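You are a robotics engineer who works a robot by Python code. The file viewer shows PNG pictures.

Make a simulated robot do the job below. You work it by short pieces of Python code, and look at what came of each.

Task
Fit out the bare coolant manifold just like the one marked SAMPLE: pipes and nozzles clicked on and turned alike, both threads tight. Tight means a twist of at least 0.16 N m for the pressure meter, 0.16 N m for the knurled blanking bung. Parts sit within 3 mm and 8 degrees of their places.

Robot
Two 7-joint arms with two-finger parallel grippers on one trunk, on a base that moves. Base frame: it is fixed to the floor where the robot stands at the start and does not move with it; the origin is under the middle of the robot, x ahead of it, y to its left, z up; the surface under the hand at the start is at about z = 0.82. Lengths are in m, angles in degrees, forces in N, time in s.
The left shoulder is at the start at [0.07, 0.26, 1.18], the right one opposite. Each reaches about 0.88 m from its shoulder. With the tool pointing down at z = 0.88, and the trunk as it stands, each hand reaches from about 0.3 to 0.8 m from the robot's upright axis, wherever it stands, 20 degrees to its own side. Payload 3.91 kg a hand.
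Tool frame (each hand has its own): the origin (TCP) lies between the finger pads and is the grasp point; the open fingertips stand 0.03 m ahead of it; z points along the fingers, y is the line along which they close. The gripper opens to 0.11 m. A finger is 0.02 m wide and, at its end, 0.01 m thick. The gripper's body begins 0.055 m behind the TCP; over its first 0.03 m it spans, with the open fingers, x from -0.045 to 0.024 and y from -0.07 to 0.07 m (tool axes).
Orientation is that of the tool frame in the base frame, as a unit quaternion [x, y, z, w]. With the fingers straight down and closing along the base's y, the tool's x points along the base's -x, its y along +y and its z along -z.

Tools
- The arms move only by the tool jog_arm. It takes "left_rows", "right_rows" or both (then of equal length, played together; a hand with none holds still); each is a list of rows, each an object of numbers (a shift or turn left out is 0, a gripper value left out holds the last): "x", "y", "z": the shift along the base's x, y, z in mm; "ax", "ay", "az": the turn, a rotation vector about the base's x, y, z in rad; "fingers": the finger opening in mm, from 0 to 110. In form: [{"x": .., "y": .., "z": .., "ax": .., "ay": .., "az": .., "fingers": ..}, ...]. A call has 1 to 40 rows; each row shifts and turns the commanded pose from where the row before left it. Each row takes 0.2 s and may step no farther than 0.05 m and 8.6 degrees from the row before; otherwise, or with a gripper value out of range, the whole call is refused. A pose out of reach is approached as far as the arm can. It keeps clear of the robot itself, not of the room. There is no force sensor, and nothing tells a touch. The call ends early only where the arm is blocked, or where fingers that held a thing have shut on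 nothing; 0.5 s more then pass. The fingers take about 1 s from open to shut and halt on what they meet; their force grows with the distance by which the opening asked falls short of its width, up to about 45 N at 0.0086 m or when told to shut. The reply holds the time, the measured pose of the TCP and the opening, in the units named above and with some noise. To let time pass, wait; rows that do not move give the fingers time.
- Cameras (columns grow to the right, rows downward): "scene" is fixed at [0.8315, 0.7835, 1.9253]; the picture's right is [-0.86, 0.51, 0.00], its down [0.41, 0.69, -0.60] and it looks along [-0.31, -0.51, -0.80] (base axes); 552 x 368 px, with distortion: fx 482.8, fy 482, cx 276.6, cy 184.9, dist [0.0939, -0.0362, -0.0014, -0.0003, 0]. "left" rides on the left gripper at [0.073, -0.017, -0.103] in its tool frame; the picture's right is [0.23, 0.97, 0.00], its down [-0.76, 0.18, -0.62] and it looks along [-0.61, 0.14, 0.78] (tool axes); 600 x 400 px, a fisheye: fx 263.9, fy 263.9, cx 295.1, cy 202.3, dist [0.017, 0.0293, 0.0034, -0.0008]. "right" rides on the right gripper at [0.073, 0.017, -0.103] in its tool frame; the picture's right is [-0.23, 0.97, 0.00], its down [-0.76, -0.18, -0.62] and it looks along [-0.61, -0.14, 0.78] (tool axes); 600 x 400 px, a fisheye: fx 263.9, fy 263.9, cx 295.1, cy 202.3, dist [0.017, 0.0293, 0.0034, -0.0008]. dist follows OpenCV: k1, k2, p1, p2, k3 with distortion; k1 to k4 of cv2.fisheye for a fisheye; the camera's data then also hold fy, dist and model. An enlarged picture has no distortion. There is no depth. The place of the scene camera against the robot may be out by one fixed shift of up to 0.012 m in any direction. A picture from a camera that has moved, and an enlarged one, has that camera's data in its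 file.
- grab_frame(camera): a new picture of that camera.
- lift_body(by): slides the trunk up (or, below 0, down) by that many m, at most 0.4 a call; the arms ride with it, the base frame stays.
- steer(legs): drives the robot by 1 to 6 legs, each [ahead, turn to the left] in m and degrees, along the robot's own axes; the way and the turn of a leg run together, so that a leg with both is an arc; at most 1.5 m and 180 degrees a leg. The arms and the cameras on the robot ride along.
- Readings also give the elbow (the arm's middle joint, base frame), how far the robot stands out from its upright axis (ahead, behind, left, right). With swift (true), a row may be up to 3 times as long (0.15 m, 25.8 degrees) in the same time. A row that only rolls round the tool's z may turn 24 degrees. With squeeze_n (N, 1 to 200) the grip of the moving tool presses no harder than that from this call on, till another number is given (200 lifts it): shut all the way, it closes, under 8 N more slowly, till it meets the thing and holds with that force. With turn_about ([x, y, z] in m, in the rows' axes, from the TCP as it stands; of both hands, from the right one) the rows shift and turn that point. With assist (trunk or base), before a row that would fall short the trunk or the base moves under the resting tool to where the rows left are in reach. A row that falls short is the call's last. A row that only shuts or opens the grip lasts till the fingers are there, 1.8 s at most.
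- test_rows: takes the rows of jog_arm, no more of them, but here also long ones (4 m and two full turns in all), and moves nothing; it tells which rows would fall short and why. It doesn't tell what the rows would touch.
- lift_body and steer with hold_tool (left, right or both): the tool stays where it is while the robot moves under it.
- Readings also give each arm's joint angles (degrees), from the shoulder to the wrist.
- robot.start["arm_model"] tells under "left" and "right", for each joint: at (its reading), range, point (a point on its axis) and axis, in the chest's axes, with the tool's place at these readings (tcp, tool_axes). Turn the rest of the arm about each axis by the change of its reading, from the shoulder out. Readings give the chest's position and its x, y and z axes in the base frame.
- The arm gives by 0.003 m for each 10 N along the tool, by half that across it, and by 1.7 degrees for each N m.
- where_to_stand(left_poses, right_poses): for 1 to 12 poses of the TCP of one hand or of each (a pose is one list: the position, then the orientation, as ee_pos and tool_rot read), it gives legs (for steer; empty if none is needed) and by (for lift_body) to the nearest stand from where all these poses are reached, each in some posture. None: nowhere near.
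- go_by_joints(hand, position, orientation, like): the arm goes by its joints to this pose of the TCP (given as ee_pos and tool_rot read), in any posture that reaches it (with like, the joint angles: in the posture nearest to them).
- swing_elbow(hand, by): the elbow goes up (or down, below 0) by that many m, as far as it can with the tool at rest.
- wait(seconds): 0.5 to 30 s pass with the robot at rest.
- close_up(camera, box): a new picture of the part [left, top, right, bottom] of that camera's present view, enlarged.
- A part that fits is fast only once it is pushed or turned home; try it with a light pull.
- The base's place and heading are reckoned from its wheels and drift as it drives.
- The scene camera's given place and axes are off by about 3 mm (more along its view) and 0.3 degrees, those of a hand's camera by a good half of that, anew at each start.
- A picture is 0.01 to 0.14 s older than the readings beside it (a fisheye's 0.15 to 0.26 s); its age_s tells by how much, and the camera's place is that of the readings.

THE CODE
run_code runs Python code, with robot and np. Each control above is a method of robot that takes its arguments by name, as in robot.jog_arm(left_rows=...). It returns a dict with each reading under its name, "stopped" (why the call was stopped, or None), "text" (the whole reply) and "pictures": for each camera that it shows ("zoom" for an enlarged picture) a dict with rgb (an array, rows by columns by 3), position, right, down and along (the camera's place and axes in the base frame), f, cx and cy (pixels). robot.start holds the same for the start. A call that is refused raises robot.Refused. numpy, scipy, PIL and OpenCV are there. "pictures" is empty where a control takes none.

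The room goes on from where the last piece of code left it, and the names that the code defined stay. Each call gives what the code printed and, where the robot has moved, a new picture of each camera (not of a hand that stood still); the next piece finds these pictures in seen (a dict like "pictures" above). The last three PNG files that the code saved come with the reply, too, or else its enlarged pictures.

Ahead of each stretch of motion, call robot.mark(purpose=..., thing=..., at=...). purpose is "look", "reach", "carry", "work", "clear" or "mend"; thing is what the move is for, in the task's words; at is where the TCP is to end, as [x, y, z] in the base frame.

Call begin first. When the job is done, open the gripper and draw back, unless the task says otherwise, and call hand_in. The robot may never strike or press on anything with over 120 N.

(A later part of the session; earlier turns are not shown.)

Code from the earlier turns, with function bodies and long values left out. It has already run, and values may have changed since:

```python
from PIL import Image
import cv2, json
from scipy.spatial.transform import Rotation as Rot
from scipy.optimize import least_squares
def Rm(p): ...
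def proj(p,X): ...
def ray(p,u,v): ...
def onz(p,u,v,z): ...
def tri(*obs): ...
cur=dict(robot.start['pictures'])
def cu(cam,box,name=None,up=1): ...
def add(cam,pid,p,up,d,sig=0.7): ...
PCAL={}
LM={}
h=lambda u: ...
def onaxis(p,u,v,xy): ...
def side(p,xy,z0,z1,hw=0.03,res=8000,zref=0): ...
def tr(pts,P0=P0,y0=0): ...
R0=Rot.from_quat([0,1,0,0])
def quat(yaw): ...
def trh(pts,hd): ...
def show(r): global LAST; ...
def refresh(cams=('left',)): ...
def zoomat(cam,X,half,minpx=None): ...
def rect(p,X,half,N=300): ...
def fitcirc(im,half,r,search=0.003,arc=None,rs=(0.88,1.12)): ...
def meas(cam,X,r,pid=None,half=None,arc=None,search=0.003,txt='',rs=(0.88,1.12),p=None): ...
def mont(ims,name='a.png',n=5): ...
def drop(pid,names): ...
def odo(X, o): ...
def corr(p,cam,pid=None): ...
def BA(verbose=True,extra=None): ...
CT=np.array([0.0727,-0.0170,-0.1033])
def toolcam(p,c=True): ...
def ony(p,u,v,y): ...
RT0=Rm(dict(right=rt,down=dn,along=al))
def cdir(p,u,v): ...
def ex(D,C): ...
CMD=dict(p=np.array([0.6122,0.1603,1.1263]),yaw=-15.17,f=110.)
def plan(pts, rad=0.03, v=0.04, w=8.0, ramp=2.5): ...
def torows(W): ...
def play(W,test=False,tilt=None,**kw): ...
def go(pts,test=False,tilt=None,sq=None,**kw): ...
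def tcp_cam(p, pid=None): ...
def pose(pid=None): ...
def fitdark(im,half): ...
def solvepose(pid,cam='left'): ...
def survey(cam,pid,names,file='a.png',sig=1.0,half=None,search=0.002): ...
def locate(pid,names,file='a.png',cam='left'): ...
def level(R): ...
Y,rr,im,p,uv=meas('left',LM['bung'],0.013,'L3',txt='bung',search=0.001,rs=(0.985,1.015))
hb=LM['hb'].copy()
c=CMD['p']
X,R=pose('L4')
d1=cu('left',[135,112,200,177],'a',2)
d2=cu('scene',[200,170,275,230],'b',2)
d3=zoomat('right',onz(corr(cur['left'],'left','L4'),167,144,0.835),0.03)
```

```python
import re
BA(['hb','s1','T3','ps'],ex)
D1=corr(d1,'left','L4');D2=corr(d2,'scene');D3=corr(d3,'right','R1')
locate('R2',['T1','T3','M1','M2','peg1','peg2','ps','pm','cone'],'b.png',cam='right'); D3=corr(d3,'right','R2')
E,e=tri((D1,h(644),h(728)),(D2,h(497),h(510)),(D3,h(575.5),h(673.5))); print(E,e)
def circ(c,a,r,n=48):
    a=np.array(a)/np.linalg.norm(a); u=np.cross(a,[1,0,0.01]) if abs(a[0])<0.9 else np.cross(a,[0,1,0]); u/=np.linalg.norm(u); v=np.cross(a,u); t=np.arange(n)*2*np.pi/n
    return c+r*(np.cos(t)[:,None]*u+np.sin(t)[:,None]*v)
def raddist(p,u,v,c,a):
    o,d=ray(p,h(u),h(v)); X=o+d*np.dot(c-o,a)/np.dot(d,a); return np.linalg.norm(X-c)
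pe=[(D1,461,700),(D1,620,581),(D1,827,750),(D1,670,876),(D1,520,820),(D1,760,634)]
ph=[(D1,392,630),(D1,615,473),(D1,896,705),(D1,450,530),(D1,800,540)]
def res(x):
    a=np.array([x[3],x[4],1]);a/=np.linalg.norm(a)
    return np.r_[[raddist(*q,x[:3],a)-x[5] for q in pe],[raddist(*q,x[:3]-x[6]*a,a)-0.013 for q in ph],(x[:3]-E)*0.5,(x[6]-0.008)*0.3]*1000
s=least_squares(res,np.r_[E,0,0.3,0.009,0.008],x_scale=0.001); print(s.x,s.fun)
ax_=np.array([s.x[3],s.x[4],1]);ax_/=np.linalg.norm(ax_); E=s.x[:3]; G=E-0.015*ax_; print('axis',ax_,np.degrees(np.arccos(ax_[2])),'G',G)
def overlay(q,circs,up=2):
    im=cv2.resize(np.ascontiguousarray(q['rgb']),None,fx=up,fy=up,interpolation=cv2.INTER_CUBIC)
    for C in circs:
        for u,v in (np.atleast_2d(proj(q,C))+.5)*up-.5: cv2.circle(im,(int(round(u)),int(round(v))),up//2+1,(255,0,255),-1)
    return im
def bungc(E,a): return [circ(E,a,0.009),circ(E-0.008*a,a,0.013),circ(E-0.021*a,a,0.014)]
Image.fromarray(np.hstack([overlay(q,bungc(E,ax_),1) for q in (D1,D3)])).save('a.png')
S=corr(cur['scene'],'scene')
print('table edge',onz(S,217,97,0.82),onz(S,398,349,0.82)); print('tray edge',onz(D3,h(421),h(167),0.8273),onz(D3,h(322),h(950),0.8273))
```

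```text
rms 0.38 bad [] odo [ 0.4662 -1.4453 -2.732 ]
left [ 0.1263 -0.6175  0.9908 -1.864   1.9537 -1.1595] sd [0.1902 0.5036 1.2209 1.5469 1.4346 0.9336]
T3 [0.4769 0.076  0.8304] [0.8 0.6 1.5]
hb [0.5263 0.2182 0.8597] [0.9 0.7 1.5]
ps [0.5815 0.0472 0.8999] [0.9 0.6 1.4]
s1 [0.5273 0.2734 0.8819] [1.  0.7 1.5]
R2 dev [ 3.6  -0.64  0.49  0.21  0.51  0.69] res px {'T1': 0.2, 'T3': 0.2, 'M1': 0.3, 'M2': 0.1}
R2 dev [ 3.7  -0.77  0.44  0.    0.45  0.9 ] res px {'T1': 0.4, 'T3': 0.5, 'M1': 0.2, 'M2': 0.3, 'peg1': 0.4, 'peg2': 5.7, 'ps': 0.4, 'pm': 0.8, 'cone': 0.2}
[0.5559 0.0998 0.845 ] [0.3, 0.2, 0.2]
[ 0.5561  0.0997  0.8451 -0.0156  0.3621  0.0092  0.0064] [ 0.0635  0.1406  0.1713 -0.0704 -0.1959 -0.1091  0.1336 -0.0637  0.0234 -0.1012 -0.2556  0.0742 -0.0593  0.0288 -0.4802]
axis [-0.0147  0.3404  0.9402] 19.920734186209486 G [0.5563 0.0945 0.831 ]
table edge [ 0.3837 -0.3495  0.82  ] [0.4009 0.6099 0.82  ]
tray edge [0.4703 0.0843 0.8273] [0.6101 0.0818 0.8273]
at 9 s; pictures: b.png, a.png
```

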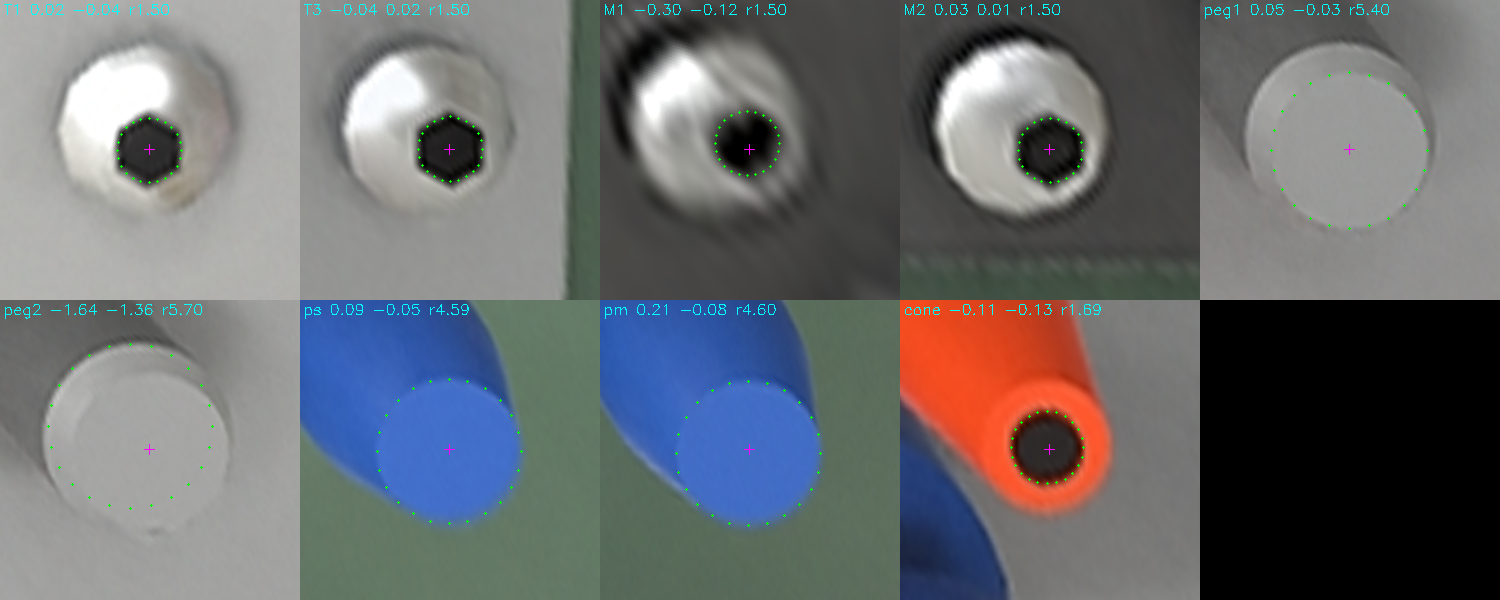

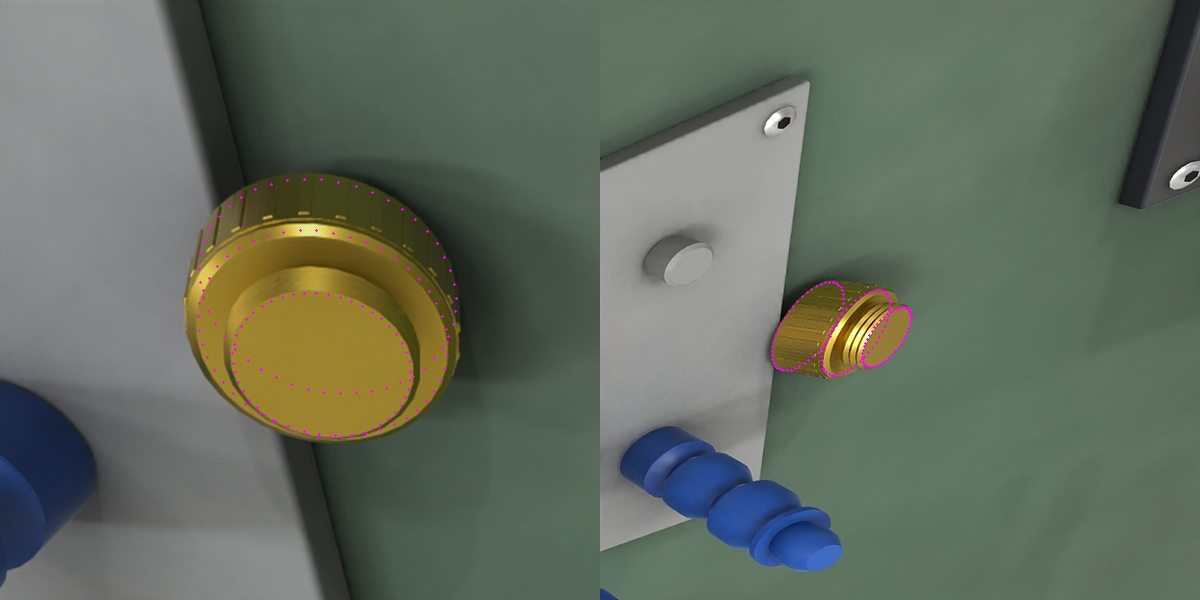

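```python
drop('R2',['peg2'])
def RR(yaw,beta): return Rot.from_euler('ZY',[yaw,-beta],degrees=True)*R0
CMD['b']=0.
# waypoint: (x,y,z,yaw,fingers,slow,beta) of the tool point g ; W rows: x,y,z (TCP),yaw,fingers,beta
def plan(pts,rad=0.03,v=0.035,w=7.8,ramp=2.5,g=(0,0,0),C0=None):
    C0=C0 or CMD; g=np.array(g,float)
    K=[np.r_[C0['p']+RR(C0['yaw'],C0['b']).apply(g),C0['yaw'],C0['f'],1.,C0['b']]]
    for q in pts: K.append(np.r_[q[:5],q[5] if len(q)>5 else 1.,q[6] if len(q)>6 else 0.].astype(float))
    D=[]; a=K[0].copy(); a[5]=K[1][5]
    for i in range(1,len(K)):
        B=K[i].copy(); A=K[i-1].copy(); A[5]=B[5]
        if i<len(K)-1:
            rr=rad[i-1] if np.ndim(rad) else rad
            C=K[i+1]; B2=B.copy(); B2[5]=C[5]; l1=np.linalg.norm((B-A)[:3]); l2=np.linalg.norm((C-B)[:3])
            b=B+(A-B)*min(0.5 if i>1 else 0.9,rr/max(l1,1e-9)); c=B2+(C-B2)*min(0.5 if i<len(K)-2 else 0.9,rr/max(l2,1e-9))
            D+=list(np.linspace(a,b,40)); t=np.linspace(0,1,40)[:,None]; D+=list((1-t)**2*b+2*t*(1-t)*(B+B2)/2+t*t*c); a=c
        else: D+=list(np.linspace(a,B,40))
    D=np.array(D); dd=np.diff(D,axis=0)
    s=np.r_[0,np.cumsum(np.maximum(np.linalg.norm(dd[:,:3],axis=1)*D[1:,5]/v,np.hypot(dd[:,3],dd[:,6])/w)+1e-12)]
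    n=int(np.ceil(s[-1]+ramp)); t=(np.arange(n)+.5); sp=np.minimum(1,np.minimum(t,n-t)/ramp); u=np.cumsum(sp)/sp.sum()*s[-1]
    W=np.array([np.interp(u,s,D[:,j]) for j in (0,1,2,3,4,6)]).T
    for q in W: q[:3]-=RR(q[3],q[5]).apply(g)
    return W
def endof(W): return dict(p=W[-1,:3].copy(),yaw=W[-1,3],f=W[-1,4],b=W[-1,5])
def grip(W,f): 
    q=(W[-1].copy() if W is not None else np.r_[CMD['p'],CMD['yaw'],0,CMD['b']]); q[4]=f
    return np.vstack([W,q]) if W is not None else q[None]
def torows(W):
    rows=[];p=CMD['p'];R=RR(CMD['yaw'],CMD['b']);f=CMD['f']
    for i,q in enumerate(W):
        d=(q[:3]-p)*1000; R2=RR(q[3],q[5]); rv=(R2*R.inv()).as_rotvec()
        r={k:round(float(x),6) for k,x in zip(('x','y','z','ax','ay','az'),np.r_[d,rv])}
        steady=(i==len(W)-1) or abs(W[i+1][4]-q[4])<1e-6
        if abs(q[4]-f)>=4 or (steady and abs(f-q[4])>1e-6):
            j=i
            while j<len(W)-1 and 1e-6<abs(W[j+1][4]-W[j][4]) and abs(W[j+1][4]-q[4])<3.5: j+=1
            if abs(W[j][4]-f)>1e-6: f=W[j][4]; r['fingers']=round(float(f),2)
        rows.append(r);p=q[:3];R=R2
    return rows
def boxpts(lo,hi,st=0.004):
    a=[np.linspace(l,u,max(2,int((u-l)/st)+1)) for l,u in zip(lo,hi)]; P=np.stack(np.meshgrid(*a,indexing='ij'),-1).reshape(-1,3)
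    return P[(np.isclose(P,lo)|np.isclose(P,hi)).any(1)]
BODY=np.vstack([boxpts([-0.024,-0.07,-0.11],[0.024,0.07,-0.055]),boxpts([-0.045,-0.02,-0.11],[-0.024,0.02,-0.058])]+[circ(np.array([0,0,z]),[0,0,1],0.042 if z>-0.125 else 0.056) for z in np.arange(-0.1,-0.26,-0.008)])
CAMB=np.vstack([CT+boxpts([-0.015,-0.014,-0.028],[0.015,0.014,0.002])@RT0,boxpts([0.04,-0.026,-0.13],[0.08,-0.004,-0.108])])
def fing(w):
    P=np.vstack([boxpts([-0.01,0,0.008],[0.01,0.01,0.03]),boxpts([-0.01,0,-0.045],[0.01,0.016,0.008]),boxpts([-0.013,-0.002,-0.06],[0.013,0.02,-0.04])])+[0,w/2000,0]
    return np.vstack([P,P*[1,-1,1]])
ZT=0.8203
OBST={}
def setob(n,xy,r,z): OBST[n]=(xy[0],xy[1],r,z)
for n,r_ in dict(ps=0.0105,pm=0.0105,pl=0.0105,cone=0.0105,yel=0.014,met=0.021,peg1=0.007,peg2=0.007,s1=0.011,s2=0.011,s3=0.011).items(): setob(n,LM[n],r_,LM[n][2])
setob('flat',(LM['f1']+LM['f4'])/2,0.021,LM['f1'][2])
BOX=dict(table=([0.38,-0.4,0],[1.1,0.7,ZT]),tray=([0.465,-0.168,0],[0.618,0.083,ZT+0.008]),bar=([0.505,0.192,0],[0.551,0.464,0.860]),plate=([0.492,0.179,0],[0.565,0.478,0.8283]),sample=([0.79,-0.21,0],[0.90,0.135,0.97]),sample2=([0.82,-0.12,0],[0.86,0.045,1.125]))
def clear(W,skip=(),held=21):
    out={}
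    for i,q in enumerate(W):
        R=RR(q[3],q[5])
        for pn,P in (('fing',fing(q[4] if q[4]>10 else held)),('body',BODY),('cam',CAMB)):
            X=R.apply(P)+q[:3]
            ds={n:np.hypot(np.maximum(np.hypot(X[:,0]-o[0],X[:,1]-o[1])-o[2],0),np.maximum(X[:,2]-o[3],0)).min() for n,o in OBST.items() if n not in skip}
            ds.update({n:np.linalg.norm(np.maximum(np.maximum(lo-X,X-hi),0),axis=1).min() for n,(lo,hi) in BOX.items()})
            for n,d in ds.items():
                if d<0.02 and d*1000<out.get((pn,n),(99,))[0]: out[(pn,n)]=(round(float(d)*1000,1),i)
    print('rows',len(W),'clearance mm',out); return out
def reach(W):
    W=np.array(W); k=int(np.ceil(len(W)/40)); W=W[::-1][::k][::-1]
    return robot.test_rows(left_rows=torows(W))['text']
def play(W,tilt=None,**kw):
    W=np.array(W,float); rows=torows(W)
    if tilt is not None:
        mv=[r for r in rows if abs(r['x'])+abs(r['y'])+abs(r['z'])>1e-3][:3]
        for r in mv: r['ax']+=float(tilt[0]/len(mv)); r['ay']+=float(tilt[1]/len(mv))
    t=robot.test_rows(left_rows=rows)['text']
    if 'every row is in reach' not in t: print(t); raise RuntimeError('not in reach')
    r=robot.jog_arm(left_rows=rows,**kw); CMD.update(endof(W)); show(r)
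    print('   rows',len(rows),'cmd',CMD['p'],round(CMD['yaw'],2),'err mm',((np.array(r['left_ee_pos'])-CMD['p'])*1000).round(1),r.get("left joints allow a turn about the tool's z of"))
    if r['stopped']: raise RuntimeError(r['stopped'])
    return r
g1=(-0.0015,0,0.023)
Wa=plan([(0.545,0.13,0.925,-75,42,1,-5),(G[0],G[1],0.885,-91,42,1,-10),(G[0],G[1],0.862,-91,42,2,-10)],g=g1,rad=0.02)
Wb=grip(plan([(G[0],G[1],G[2],-91,42,3,-10)],g=g1,C0=endof(Wa)),0)
clear(Wa);clear(Wb);print(reach(np.vstack([Wa,Wb])))
hb=LM['hb']
for sx,sy,yw in ((0.48,0.14,-10),(0.48,0.14,-30),(0.66,0.22,-91),(0.65,0.20,-70),(0.66,0.20,-50)):
    print('==',sx,sy,yw)
    Wc=plan([(G[0],G[1]+0.005,0.875,-91,0,2,-8),(sx,sy,0.875,yw,0,1,52),(sx,sy,ZT+0.0143,yw,0,2,55)],g=g1,C0=endof(Wb),rad=0.02)
    Wd=grip(Wc[-1:],40); Wd=np.vstack([Wd,plan([(sx,sy,ZT+0.0143,yw,40,1,-50)],g=g1,C0=endof(Wd))]); Wd=grip(Wd,0)
    We=plan([(sx,sy,0.90,yw,0,2,-30),(hb[0],hb[1],0.91,-20,0,1,38),(hb[0],hb[1],0.873,-20,0,2,40)],g=g1,C0=endof(Wd),rad=0.02)
    clear(Wc,held=28);clear(Wd,held=28);clear(We,held=28);print(reach(np.vstack([Wa,Wb,Wc,Wd,We])))
```

```text
rows 15 clearance mm {}
rows 7 clearance mm {('fing', 'ps'): (12.5, 6), ('fing', 'tray'): (3.1, 5), ('fing', 'table'): (2.3, 6), ('body', 'ps'): (3.4, 5)}
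every row is in reach
== 0.48 0.14 -10
rows 19 clearance mm {('fing', 'ps'): (13.7, 0), ('fing', 'table'): (0.9, 18), ('fing', 'tray'): (4.1, 0), ('body', 'ps'): (6.8, 0), ('fing', 'plate'): (16.5, 18)}
rows 19 clearance mm {('fing', 'table'): (0.9, 2), ('fing', 'plate'): (10.5, 14), ('fing', 'bar'): (19.6, 17), ('body', 'ps'): (0.0, 17), ('body', 'bar'): (15.2, 18)}
rows 17 clearance mm {('fing', 'table'): (6.6, 0), ('fing', 'plate'): (16.6, 0), ('body', 'ps'): (0.7, 0), ('body', 'bar'): (17.6, 0), ('fing', 's1'): (11.2, 15), ('fing', 'bar'): (0.2, 16)}
left hand would fall short: row 19, 20, 21, 22, 23, 24, 25, 26, 27, 28 (row 19: joint 4 at its end (1 is at the shoulder); short by 0.015 m and 14.0 degrees; another posture of the arm reaches the last pose; with assist the robot looks for a place from which the rows are in reach)
== 0.48 0.14 -30
rows 17 clearance mm {('fing', 'ps'): (13.7, 0), ('fing', 'table'): (0.9, 16), ('fing', 'tray'): (4.1, 0), ('body', 'ps'): (6.8, 0), ('fing', 'plate'): (14.9, 16)}
rows 19 clearance mm {('fing', 'table'): (0.9, 2), ('fing', 'plate'): (9.8, 7), ('body', 'ps'): (0.0, 17), ('fing', 'tray'): (19.7, 17)}
rows 17 clearance mm {('fing', 'table'): (6.6, 0), ('fing', 'plate'): (16.9, 0), ('body', 'ps'): (0.6, 0), ('fing', 's1'): (11.2, 15), ('fing', 'bar'): (0.2, 16)}
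every row is in reach
== 0.66 0.22 -91
rows 15 clearance mm {('fing', 'ps'): (13.6, 0), ('fing', 'table'): (0.9, 14), ('fing', 'tray'): (4.0, 0), ('body', 'ps'): (6.6, 0), ('cam', 'table'): (8.1, 14)}
rows 19 clearance mm {('fing', 'table'): (0.9, 2), ('cam', 'table'): (8.1, 1)}
rows 20 clearance mm {('fing', 'table'): (6.7, 0), ('fing', 's1'): (11.2, 18), ('fing', 'bar'): (0.2, 19)}
left hand would fall short: row 27, 28, 29 (row 27: joint 3, 5 at its end (1 is at the shoulder); short by 0.002 m and 5.0 degrees; another posture of the arm reaches the last pose; with assist the robot looks for a place from which the rows are in reach)
== 0.65 0.2 -70
rows 15 clearance mm {('fing', 'ps'): (13.7, 0), ('fing', 'table'): (0.9, 14), ('fing', 'tray'): (4.0, 0), ('body', 'ps'): (6.7, 0), ('cam', 'bar'): (4.8, 12), ('body', 's1'): (9.2, 14), ('body', 'bar'): (5.2, 14), ('cam', 'plate'): (3.9, 14), ('cam', 'table'): (8.1, 14)}
rows 19 clearance mm {('fing', 'table'): (0.9, 2), ('body', 's1'): (9.2, 0), ('body', 'bar'): (5.2, 1), ('cam', 'table'): (8.1, 1), ('cam', 'bar'): (4.8, 0), ('cam', 'plate'): (3.9, 1)}
rows 19 clearance mm {('fing', 'table'): (6.6, 0), ('fing', 's1'): (11.2, 17), ('fing', 'bar'): (0.2, 18)}
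left hand would fall short: row 27, 28, 29, 30, 31 (row 27: joint 3, 5 at its end (1 is at the shoulder); short by 0.005 m and 9.0 degrees; another posture of the arm reaches the last pose; with assist the robot looks for a place from which the rows are in reach)
== 0.66 0.2 -50
rows 16 clearance mm {('fing', 'ps'): (13.7, 0), ('fing', 'table'): (0.9, 15), ('fing', 'tray'): (4.1, 0), ('body', 'ps'): (6.7, 0), ('cam', 's1'): (8.9, 12), ('cam', 's2'): (0.0, 12), ('cam', 'bar'): (0.0, 13), ('body', 's2'): (5.3, 15), ('body', 'bar'): (2.8, 15), ('cam', 'plate'): (0.1, 15), ('body', 's1'): (10.2, 15), ('cam', 'table'): (8.1, 15)}
rows 19 clearance mm {('fing', 'table'): (0.9, 2), ('body', 's1'): (10.2, 1), ('body', 's2'): (5.3, 1), ('body', 'bar'): (2.8, 0), ('cam', 's1'): (8.7, 4), ('cam', 's2'): (0.0, 0), ('cam', 'table'): (8.1, 1), ('cam', 'bar'): (0.0, 0), ('cam', 'plate'): (0.1, 1), ('body', 'sample'): (0.0, 15), ('body', 'sample2'): (0.0, 15)}
rows 17 clearance mm {('fing', 'table'): (6.7, 0), ('body', 'sample'): (0.0, 0), ('body', 'sample2'): (0.0, 0), ('fing', 's1'): (11.2, 15), ('fing', 'bar'): (0.2, 16)}
left hand would fall short: row 27, 28, 29, 30, 31 (row 27: joint 3, 5 at its end (1 is at the shoulder); short by 0.008 m and 18.0 degrees; another posture of the arm reaches the last pose; with assist the robot looks for a place from which the rows are in reach)
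at 9 s; pictures: scene
```

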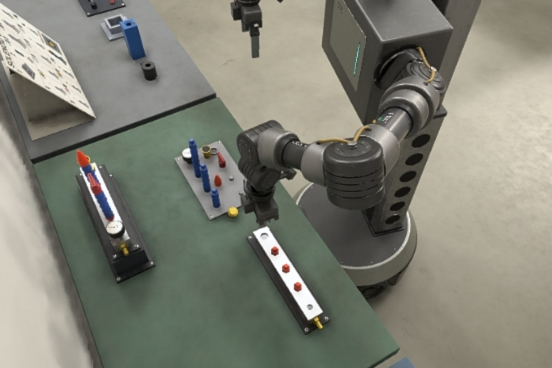

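```python
g1=(-0.0005,0,0.024); g2=(0.001,0,0.0245)
Wa=plan([(0.545,0.13,0.915,-70,42,1,-5),(G[0],G[1],0.885,-91,42,1,-8),(G[0],G[1],0.862,-91,42,2,-8)],g=g1,rad=0.02)
Wb=grip(plan([(G[0],G[1],G[2],-91,42,3,-8)],g=g1,C0=endof(Wa)),0)
sx,sy,yw=0.66,0.22,-91
Wc=plan([(G[0],G[1]+0.005,0.870,-91,0,2,-6),(sx,sy,0.870,yw,0,1,52),(sx,sy,ZT+0.0147,yw,0,2,55)],g=g1,C0=endof(Wb),rad=0.02)
Wd=grip(Wc[-1:],40); Wd=np.vstack([Wd,plan([(sx,sy,ZT+0.0143,yw,40,1,-42)],g=g2,C0=endof(Wd))]); Wd=grip(Wd,0)
We=plan([(sx,sy,0.90,yw,0,2,-30),(hb[0],hb[1],0.91,-30,0,1,46),(hb[0],hb[1],0.873,-30,0,2,48)],g=g2,C0=endof(Wd),rad=0.02)
for W in (Wa,Wb,Wc,Wd,We): clear(W,held=28)
t=reach(np.vstack([Wa,Wb,Wc,Wd,We])); print(t)
robot.mark(purpose='mend',thing='knurled blanking bung',at=[float(v) for v in Wb[-1,:3]])
r=play(Wa)
```

```text
rows 15 clearance mm {}
rows 7 clearance mm {('fing', 'tray'): (1.8, 5), ('fing', 'ps'): (14.0, 6), ('fing', 'table'): (3.4, 6), ('body', 'ps'): (6.0, 5)}
rows 14 clearance mm {('fing', 'ps'): (15.1, 0), ('fing', 'table'): (2.7, 13), ('fing', 'tray'): (2.9, 0), ('body', 'ps'): (9.4, 0), ('cam', 'table'): (9.9, 13)}
rows 18 clearance mm {('fing', 'table'): (2.7, 2), ('cam', 'table'): (9.9, 1)}
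rows 20 clearance mm {('fing', 'table'): (6.3, 0), ('fing', 's1'): (7.5, 19), ('fing', 'bar'): (2.6, 19)}
every row is in reach
t 12.3 stop None pos [0.5563, 0.0921, 0.8872] yaw -91.08 tilt [-0.17  7.68] w 0.0428 q [106.9, 21.9, -126.2, 102.4, -65.8, 9.7, 90.8] chest [0.0002, -0.0001, 1.1803]
   rows 15 cmd [0.5562 0.0917 0.8858] -91.0 err mm [0.1 0.4 1.4] [270.0, -80.0]
at 12 s; pictures: scene, left
```

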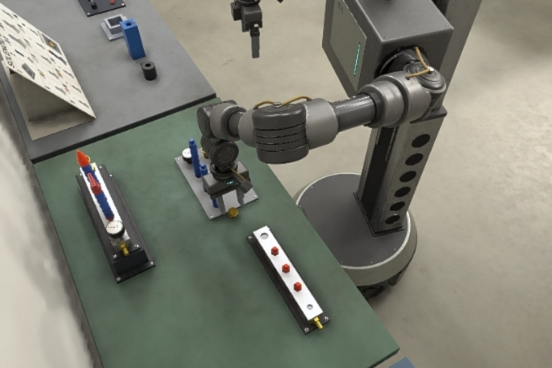

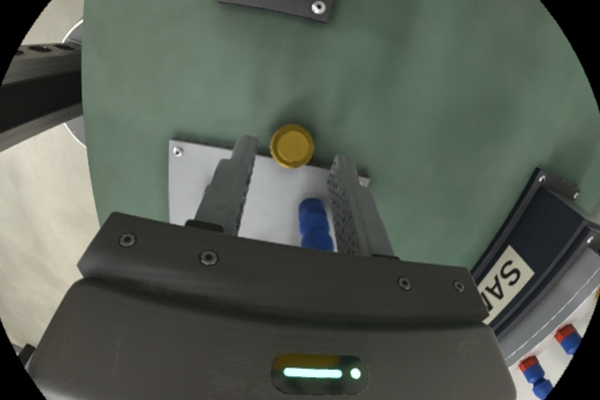

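```python
locate('L5',['T3','M2','SM1','T4'])
pose(); X,R=pose('L5')
p=zoomat('left',E,0.03); q=corr(p,'left','L5'); Image.fromarray(overlay(q,bungc(E,ax_))).save('b.png')
refresh(('right',)); p=zoomat('right',LM['ps']+[-0.01,0.02,0],0.06); Image.fromarray(p['rgb']).save('c.png')
```

```text
L5 dev [-1.47  0.65 -1.31  5.32  5.72  4.04] res px {'T3': 5.2, 'M2': 2.1, 'SM1': 0.9, 'T4': 23.4}
L5 dev [-1.78  1.6  -1.16  9.98  6.79  5.86] res px {'T3': 5.6, 'M2': 3.3, 'SM1': 1.5, 'T4': 21.7}
tcp None [0.5569 0.0907 0.8877] yaw -91.20 tilt [0.01 7.66] -cmd [ 0.68 -0.98  1.83]
tcp L5 [0.5559 0.0909 0.8889] yaw -91.22 tilt [0.4  8.32] -cmd [-0.29 -0.84  3.03]
at 12 s; pictures: a.png, b.png, c.png
```

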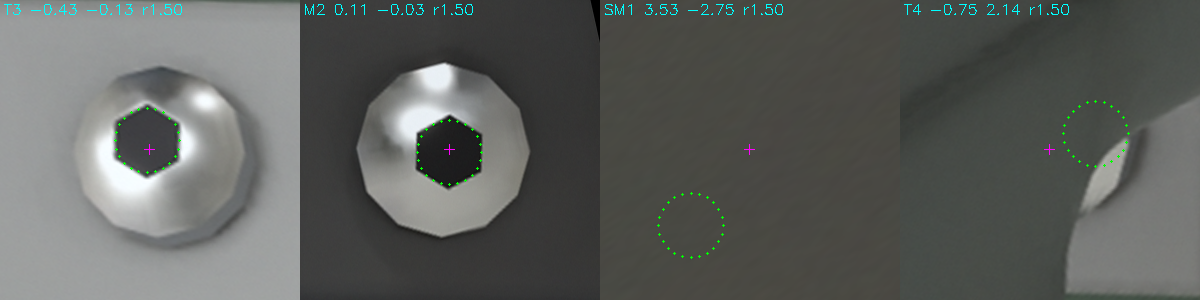

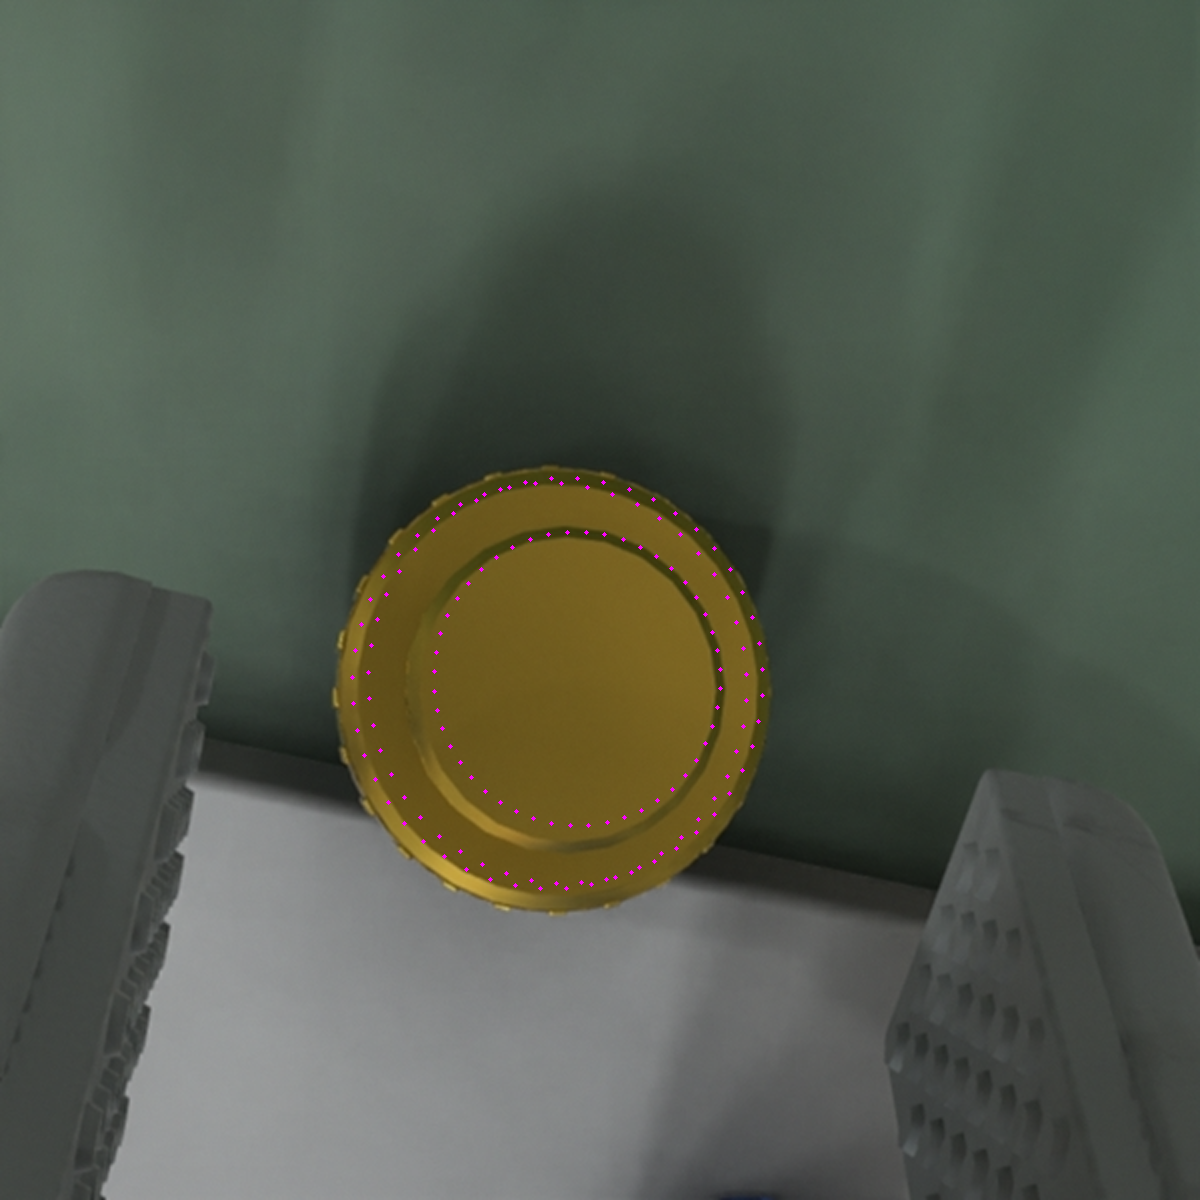

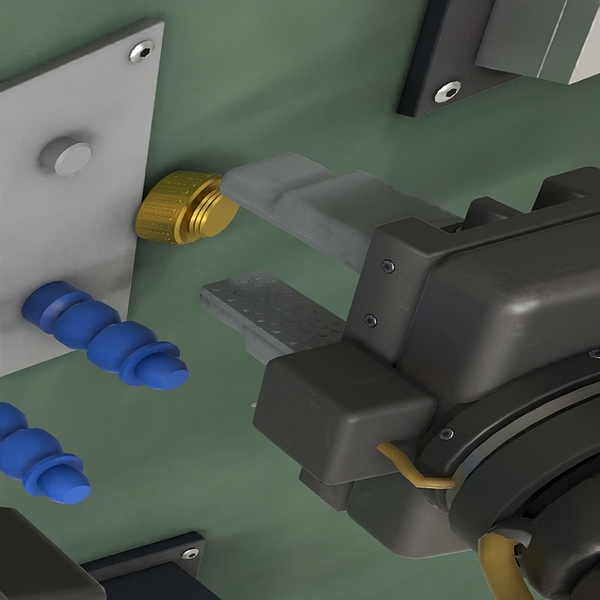

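```python
drop('L5',['SM1','T4']); LM['E']=E.copy(); add('left','L5',zoomat('left',E,0.03),2,dict(E=(576,686)),1.5); PCAL.pop('L5'); solvepose('L5')
X,R=pose('L5'); OFF=X-CMD['p']
def rerr(R): return (RR(CMD['yaw'],CMD['b'])*Rot.from_matrix(R).inv()).as_rotvec()
print(OFF,rerr(R))
assert np.abs(OFF).max()<0.004
t=G-OFF
Wb=grip(plan([(t[0],t[1],t[2]+0.018,-91,42,3,-8),(t[0],t[1],t[2],-91,42,3,-8)],g=g1,rad=0.004),0)
r=play(Wb,squeeze_n=200)
refresh(('left','right'))
inh=cu('left',[250,120,340,210],'a',2)
p=zoomat('right',G+[0,0,0.01],0.04); Image.fromarray(p['rgb']).save('b.png')
```

```text
L5 dev [-0.51 -0.56 -1.03  1.2   2.9  -1.09] res px {'T3': 0.8, 'M2': 0.4, 'E': 2.2}
tcp L5 [0.5565 0.0918 0.8882] yaw -91.04 tilt [0.09 7.74] -cmd [0.28 0.11 2.35]
[0.0003 0.0001 0.0023] [ 0.0041 -0.001   0.0006]
t 14.3 stop None pos [0.5561, 0.0914, 0.8528] yaw -91.08 tilt [-0.17  7.84] w 0.0265 q [102.8, 21.3, -126.9, 100.4, -64.3, 6.5, 90.2] chest [0.0001, -0.0001, 1.1803]
   rows 7 cmd [0.556  0.0916 0.8524] -91.0 err mm [ 0.1 -0.2  0.4] [270.0, -80.0]
a (600, 600, 3) f 1690.3 300.6 549.5
at 14 s; pictures: scene, left, a.png, b.png
```

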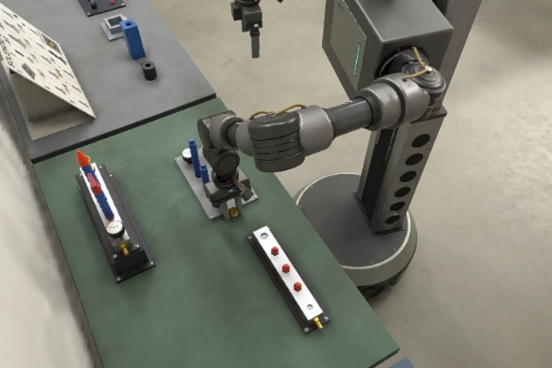

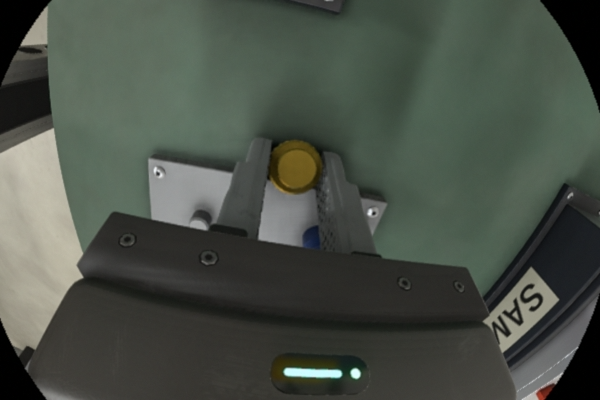

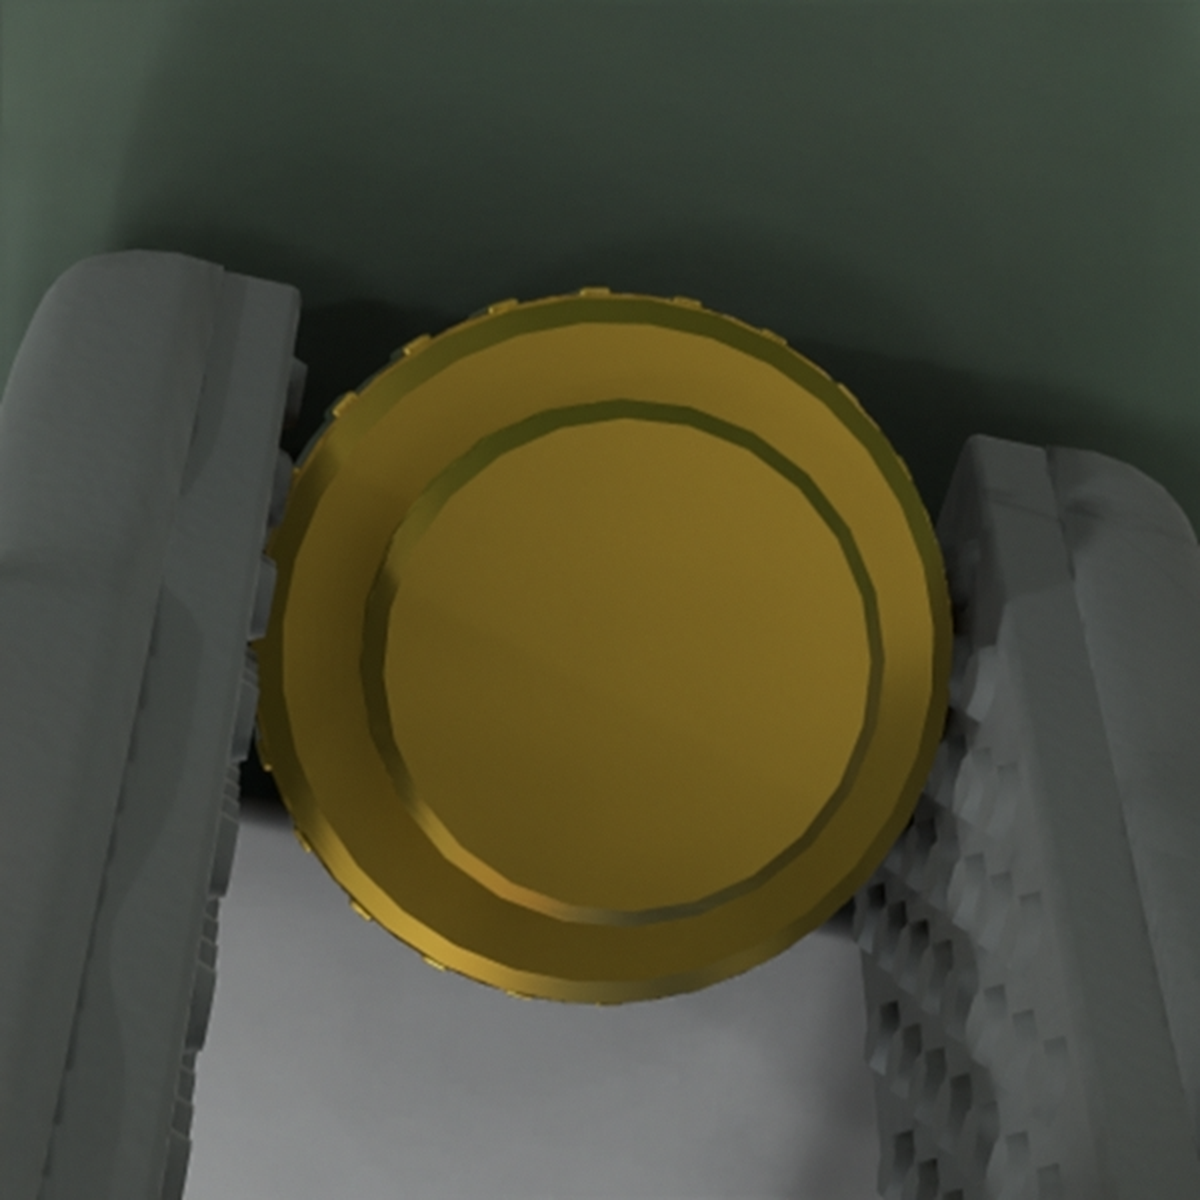

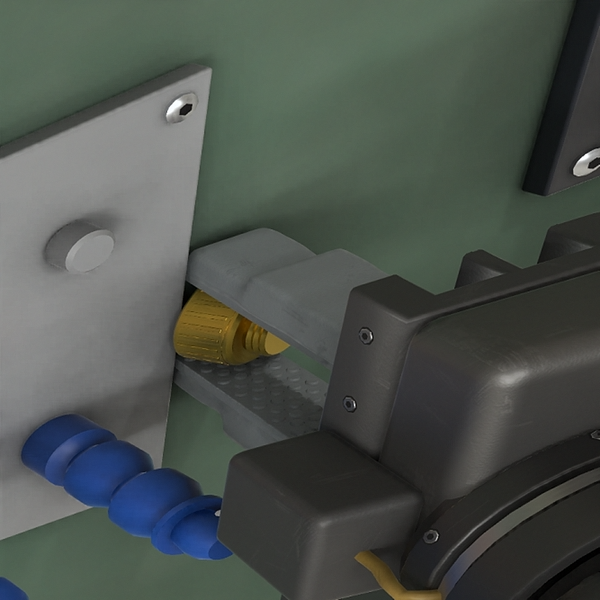

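```python
inh0=inh
W=plan([(t[0],t[1]+0.006,t[2]+0.015,-91,0,3,-6)],g=g1); clear(W,held=28)
r=play(W)
refresh(('left',))
inh=cu('left',[250,120,340,210])
def edges(p): 
    g=cv2.GaussianBlur(p['rgb'].astype(np.float32),(0,0),1.2); m=np.sqrt((cv2.Sobel(g,-1,1,0)**2+cv2.Sobel(g,-1,0,1)**2).sum(2)); return np.clip(m*5,0,255).astype(np.uint8)
def cmpim(a,b,name='a.png'):
    A,B=edges(a),edges(b); Image.fromarray(np.hstack([b['rgb'],np.dstack([A,B,B])])).save(name)
cmpim(inh0,inh)
```

```text
rows 4 clearance mm {('fing', 'ps'): (14.9, 0), ('fing', 'table'): (3.0, 0), ('fing', 'tray'): (2.6, 0), ('body', 'ps'): (5.8, 0)}
t 15.5 stop None pos [0.5562, 0.0981, 0.8692] yaw -91.14 tilt [-0.02  5.91] w 0.0265 q [105.1, 23.8, -126.9, 102.9, -63.2, 7.1, 89.8] chest [0.0001, -0.0004, 1.1802]
   rows 4 cmd [0.556  0.0984 0.8675] -91.0 err mm [ 0.2 -0.3  1.7] [260.0, -80.0]
None (600, 600, 3) f 1690.3 300.6 549.5
at 16 s; pictures: scene, left, a.png
```

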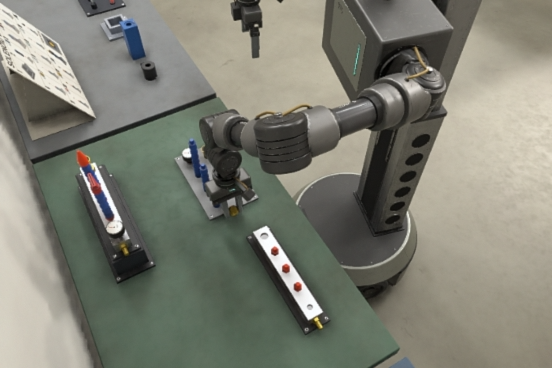

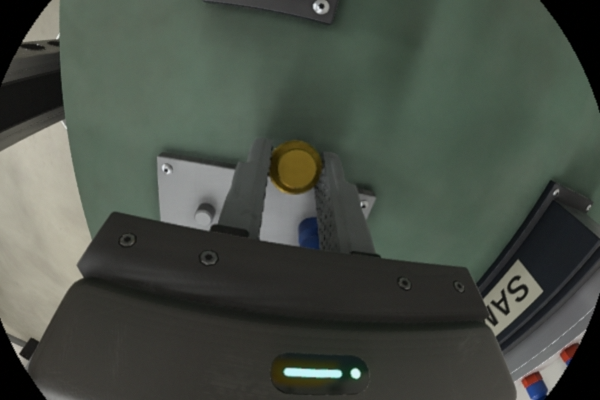

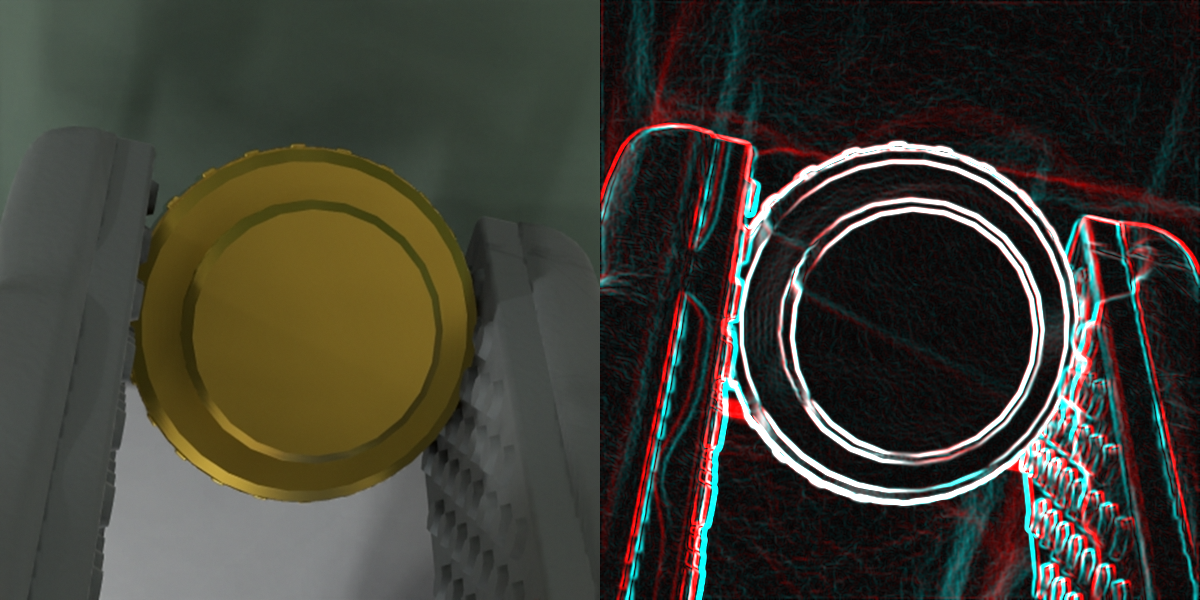

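```python
sx,sy=0.665,0.22
W=plan([(0.635,0.135,0.848,-91,0,1.5,22),(sx,sy,0.848,-91,0,1.5,52),(sx,sy,ZT+0.0147+0.006-OFF[2],-91,0,3,55)],g=g1,rad=[0.04,0.008]); clear(W,held=28)
robot.mark(purpose='mend',thing='knurled blanking bung',at=[float(v) for v in W[-1,:3]])
r=play(W)
refresh(('left','scene','right'))
inh=cu('left',[250,120,340,210]); cmpim(inh0,inh)
p=zoomat('scene',[sx,sy+0.03,0.85],0.07); Image.fromarray(p['rgb']).resize((1104,744)).save('b.png')
```

```text
rows 11 clearance mm {('fing', 'table'): (6.3, 10), ('fing', 'tray'): (13.2, 0), ('cam', 'table'): (13.5, 10)}
t 18.2 stop None pos [0.6653, 0.2392, 0.8534] yaw -91.37 tilt [ -0.96 -47.1 ] w 0.0265 q [82.5, 58.2, -115.7, 69.8, -19.1, 51.7, 49.7] chest [0.0002, 0.0, 1.1798]
   rows 11 cmd [0.6653 0.2399 0.852 ] -91.0 err mm [-0.  -0.7  1.4] [240.0, -160.0]
None (600, 600, 3) f 1690.3 300.6 549.5
at 18 s; pictures: scene, left, a.png, b.png
```

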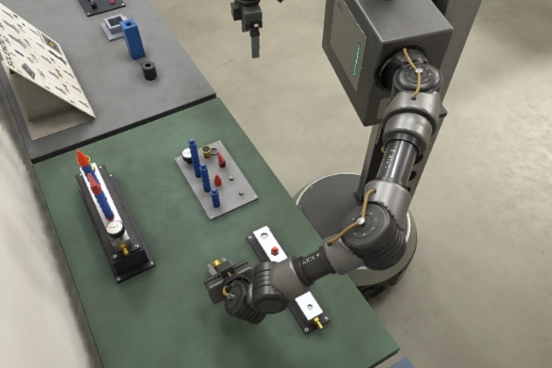

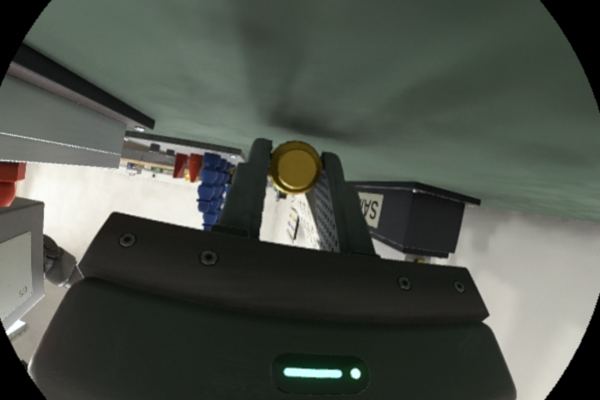

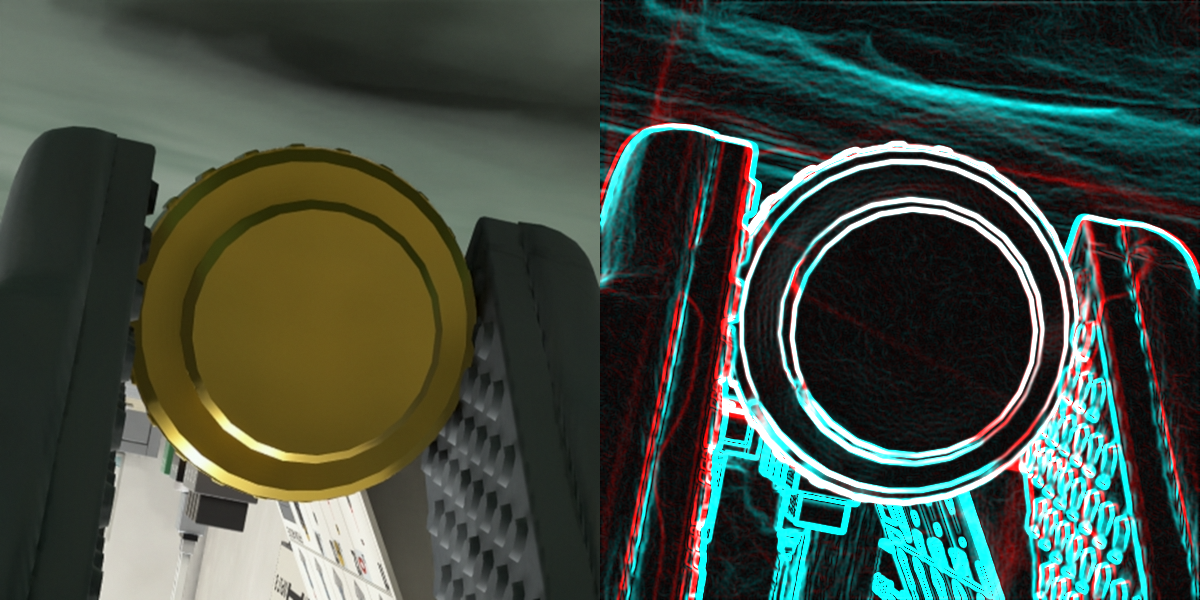

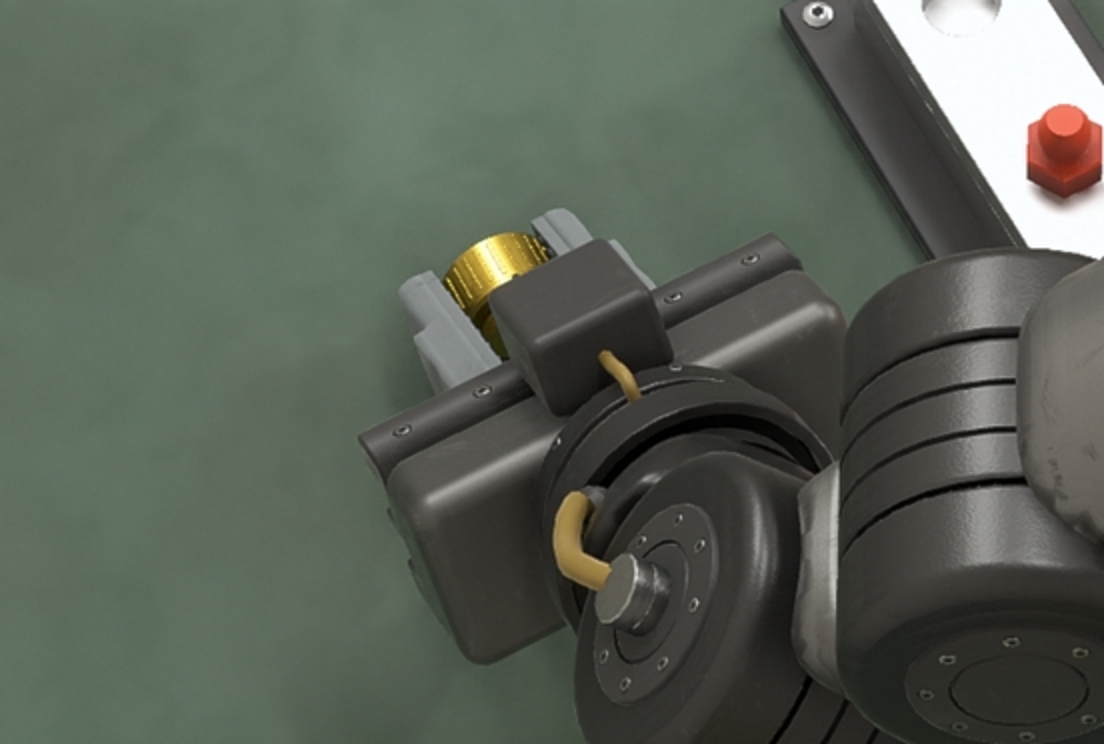

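```python
X,R=pose()
pz=cu('left',[95,105,175,185]); q=corr(pz,'left')
e1=LM['C2']+np.linspace(0,0.03,7)[:,None]*(LM['C4']-LM['C2'])/0.27
pc=LM['M2']+[0.006,-0.006,0]; 
Image.fromarray(overlay(q,[e1,LM['M2'],[pc[0],pc[1],ZT],[pc[0],pc[1],ZT+0.008]])).save('a.png')
T=toolcam(inh0)
pe=[(385,660),(620,419),(870,655),(640,911),(450,490),(800,840)]
ph=[(283,640),(600,322),(934,650),(610,982),(380,875),(840,420)]
def res(x):
    a=np.array([np.sin(x[3]),0,-np.cos(x[3])])
    return np.r_[[raddist(T,*q,x[:3],a)-x[4] for q in pe],[raddist(T,*q,x[:3]-0.008*a,a)-0.013 for q in ph]]*1000
s=least_squares(res,np.r_[0.006,0,0.011,0.5,0.0092],x_scale=0.001); print(s.x*1000,np.degrees(s.x[3]),s.fun.round(2))
a=np.array([np.sin(s.x[3]),0,-np.cos(s.x[3])]); Gt=s.x[:3]-0.015*a; print('G tool',Gt*1000,'G world',X+R@Gt,'axis',R@a)
```

```text
tcp None [0.6648 0.2383 0.8538] yaw -91.28 tilt [ -0.91 -47.14] -cmd [-0.52 -1.68  1.76]
None (600, 600, 3) f 1249.5 1209.1 637.6
[  8.102   -0.2922   7.3004 496.9451   9.2402] 28.472857192534974 [ 0.08 -0.1  -0.2   0.01  0.22 -0.02 -0.04 -0.06  0.18  0.21 -0.3   0.01]
G tool [ 0.9508 -0.2922 20.486 ] G world [0.6642 0.222  0.8413] axis [0.0201 0.9941 0.1071]
at 18 s; pictures: a.png
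```

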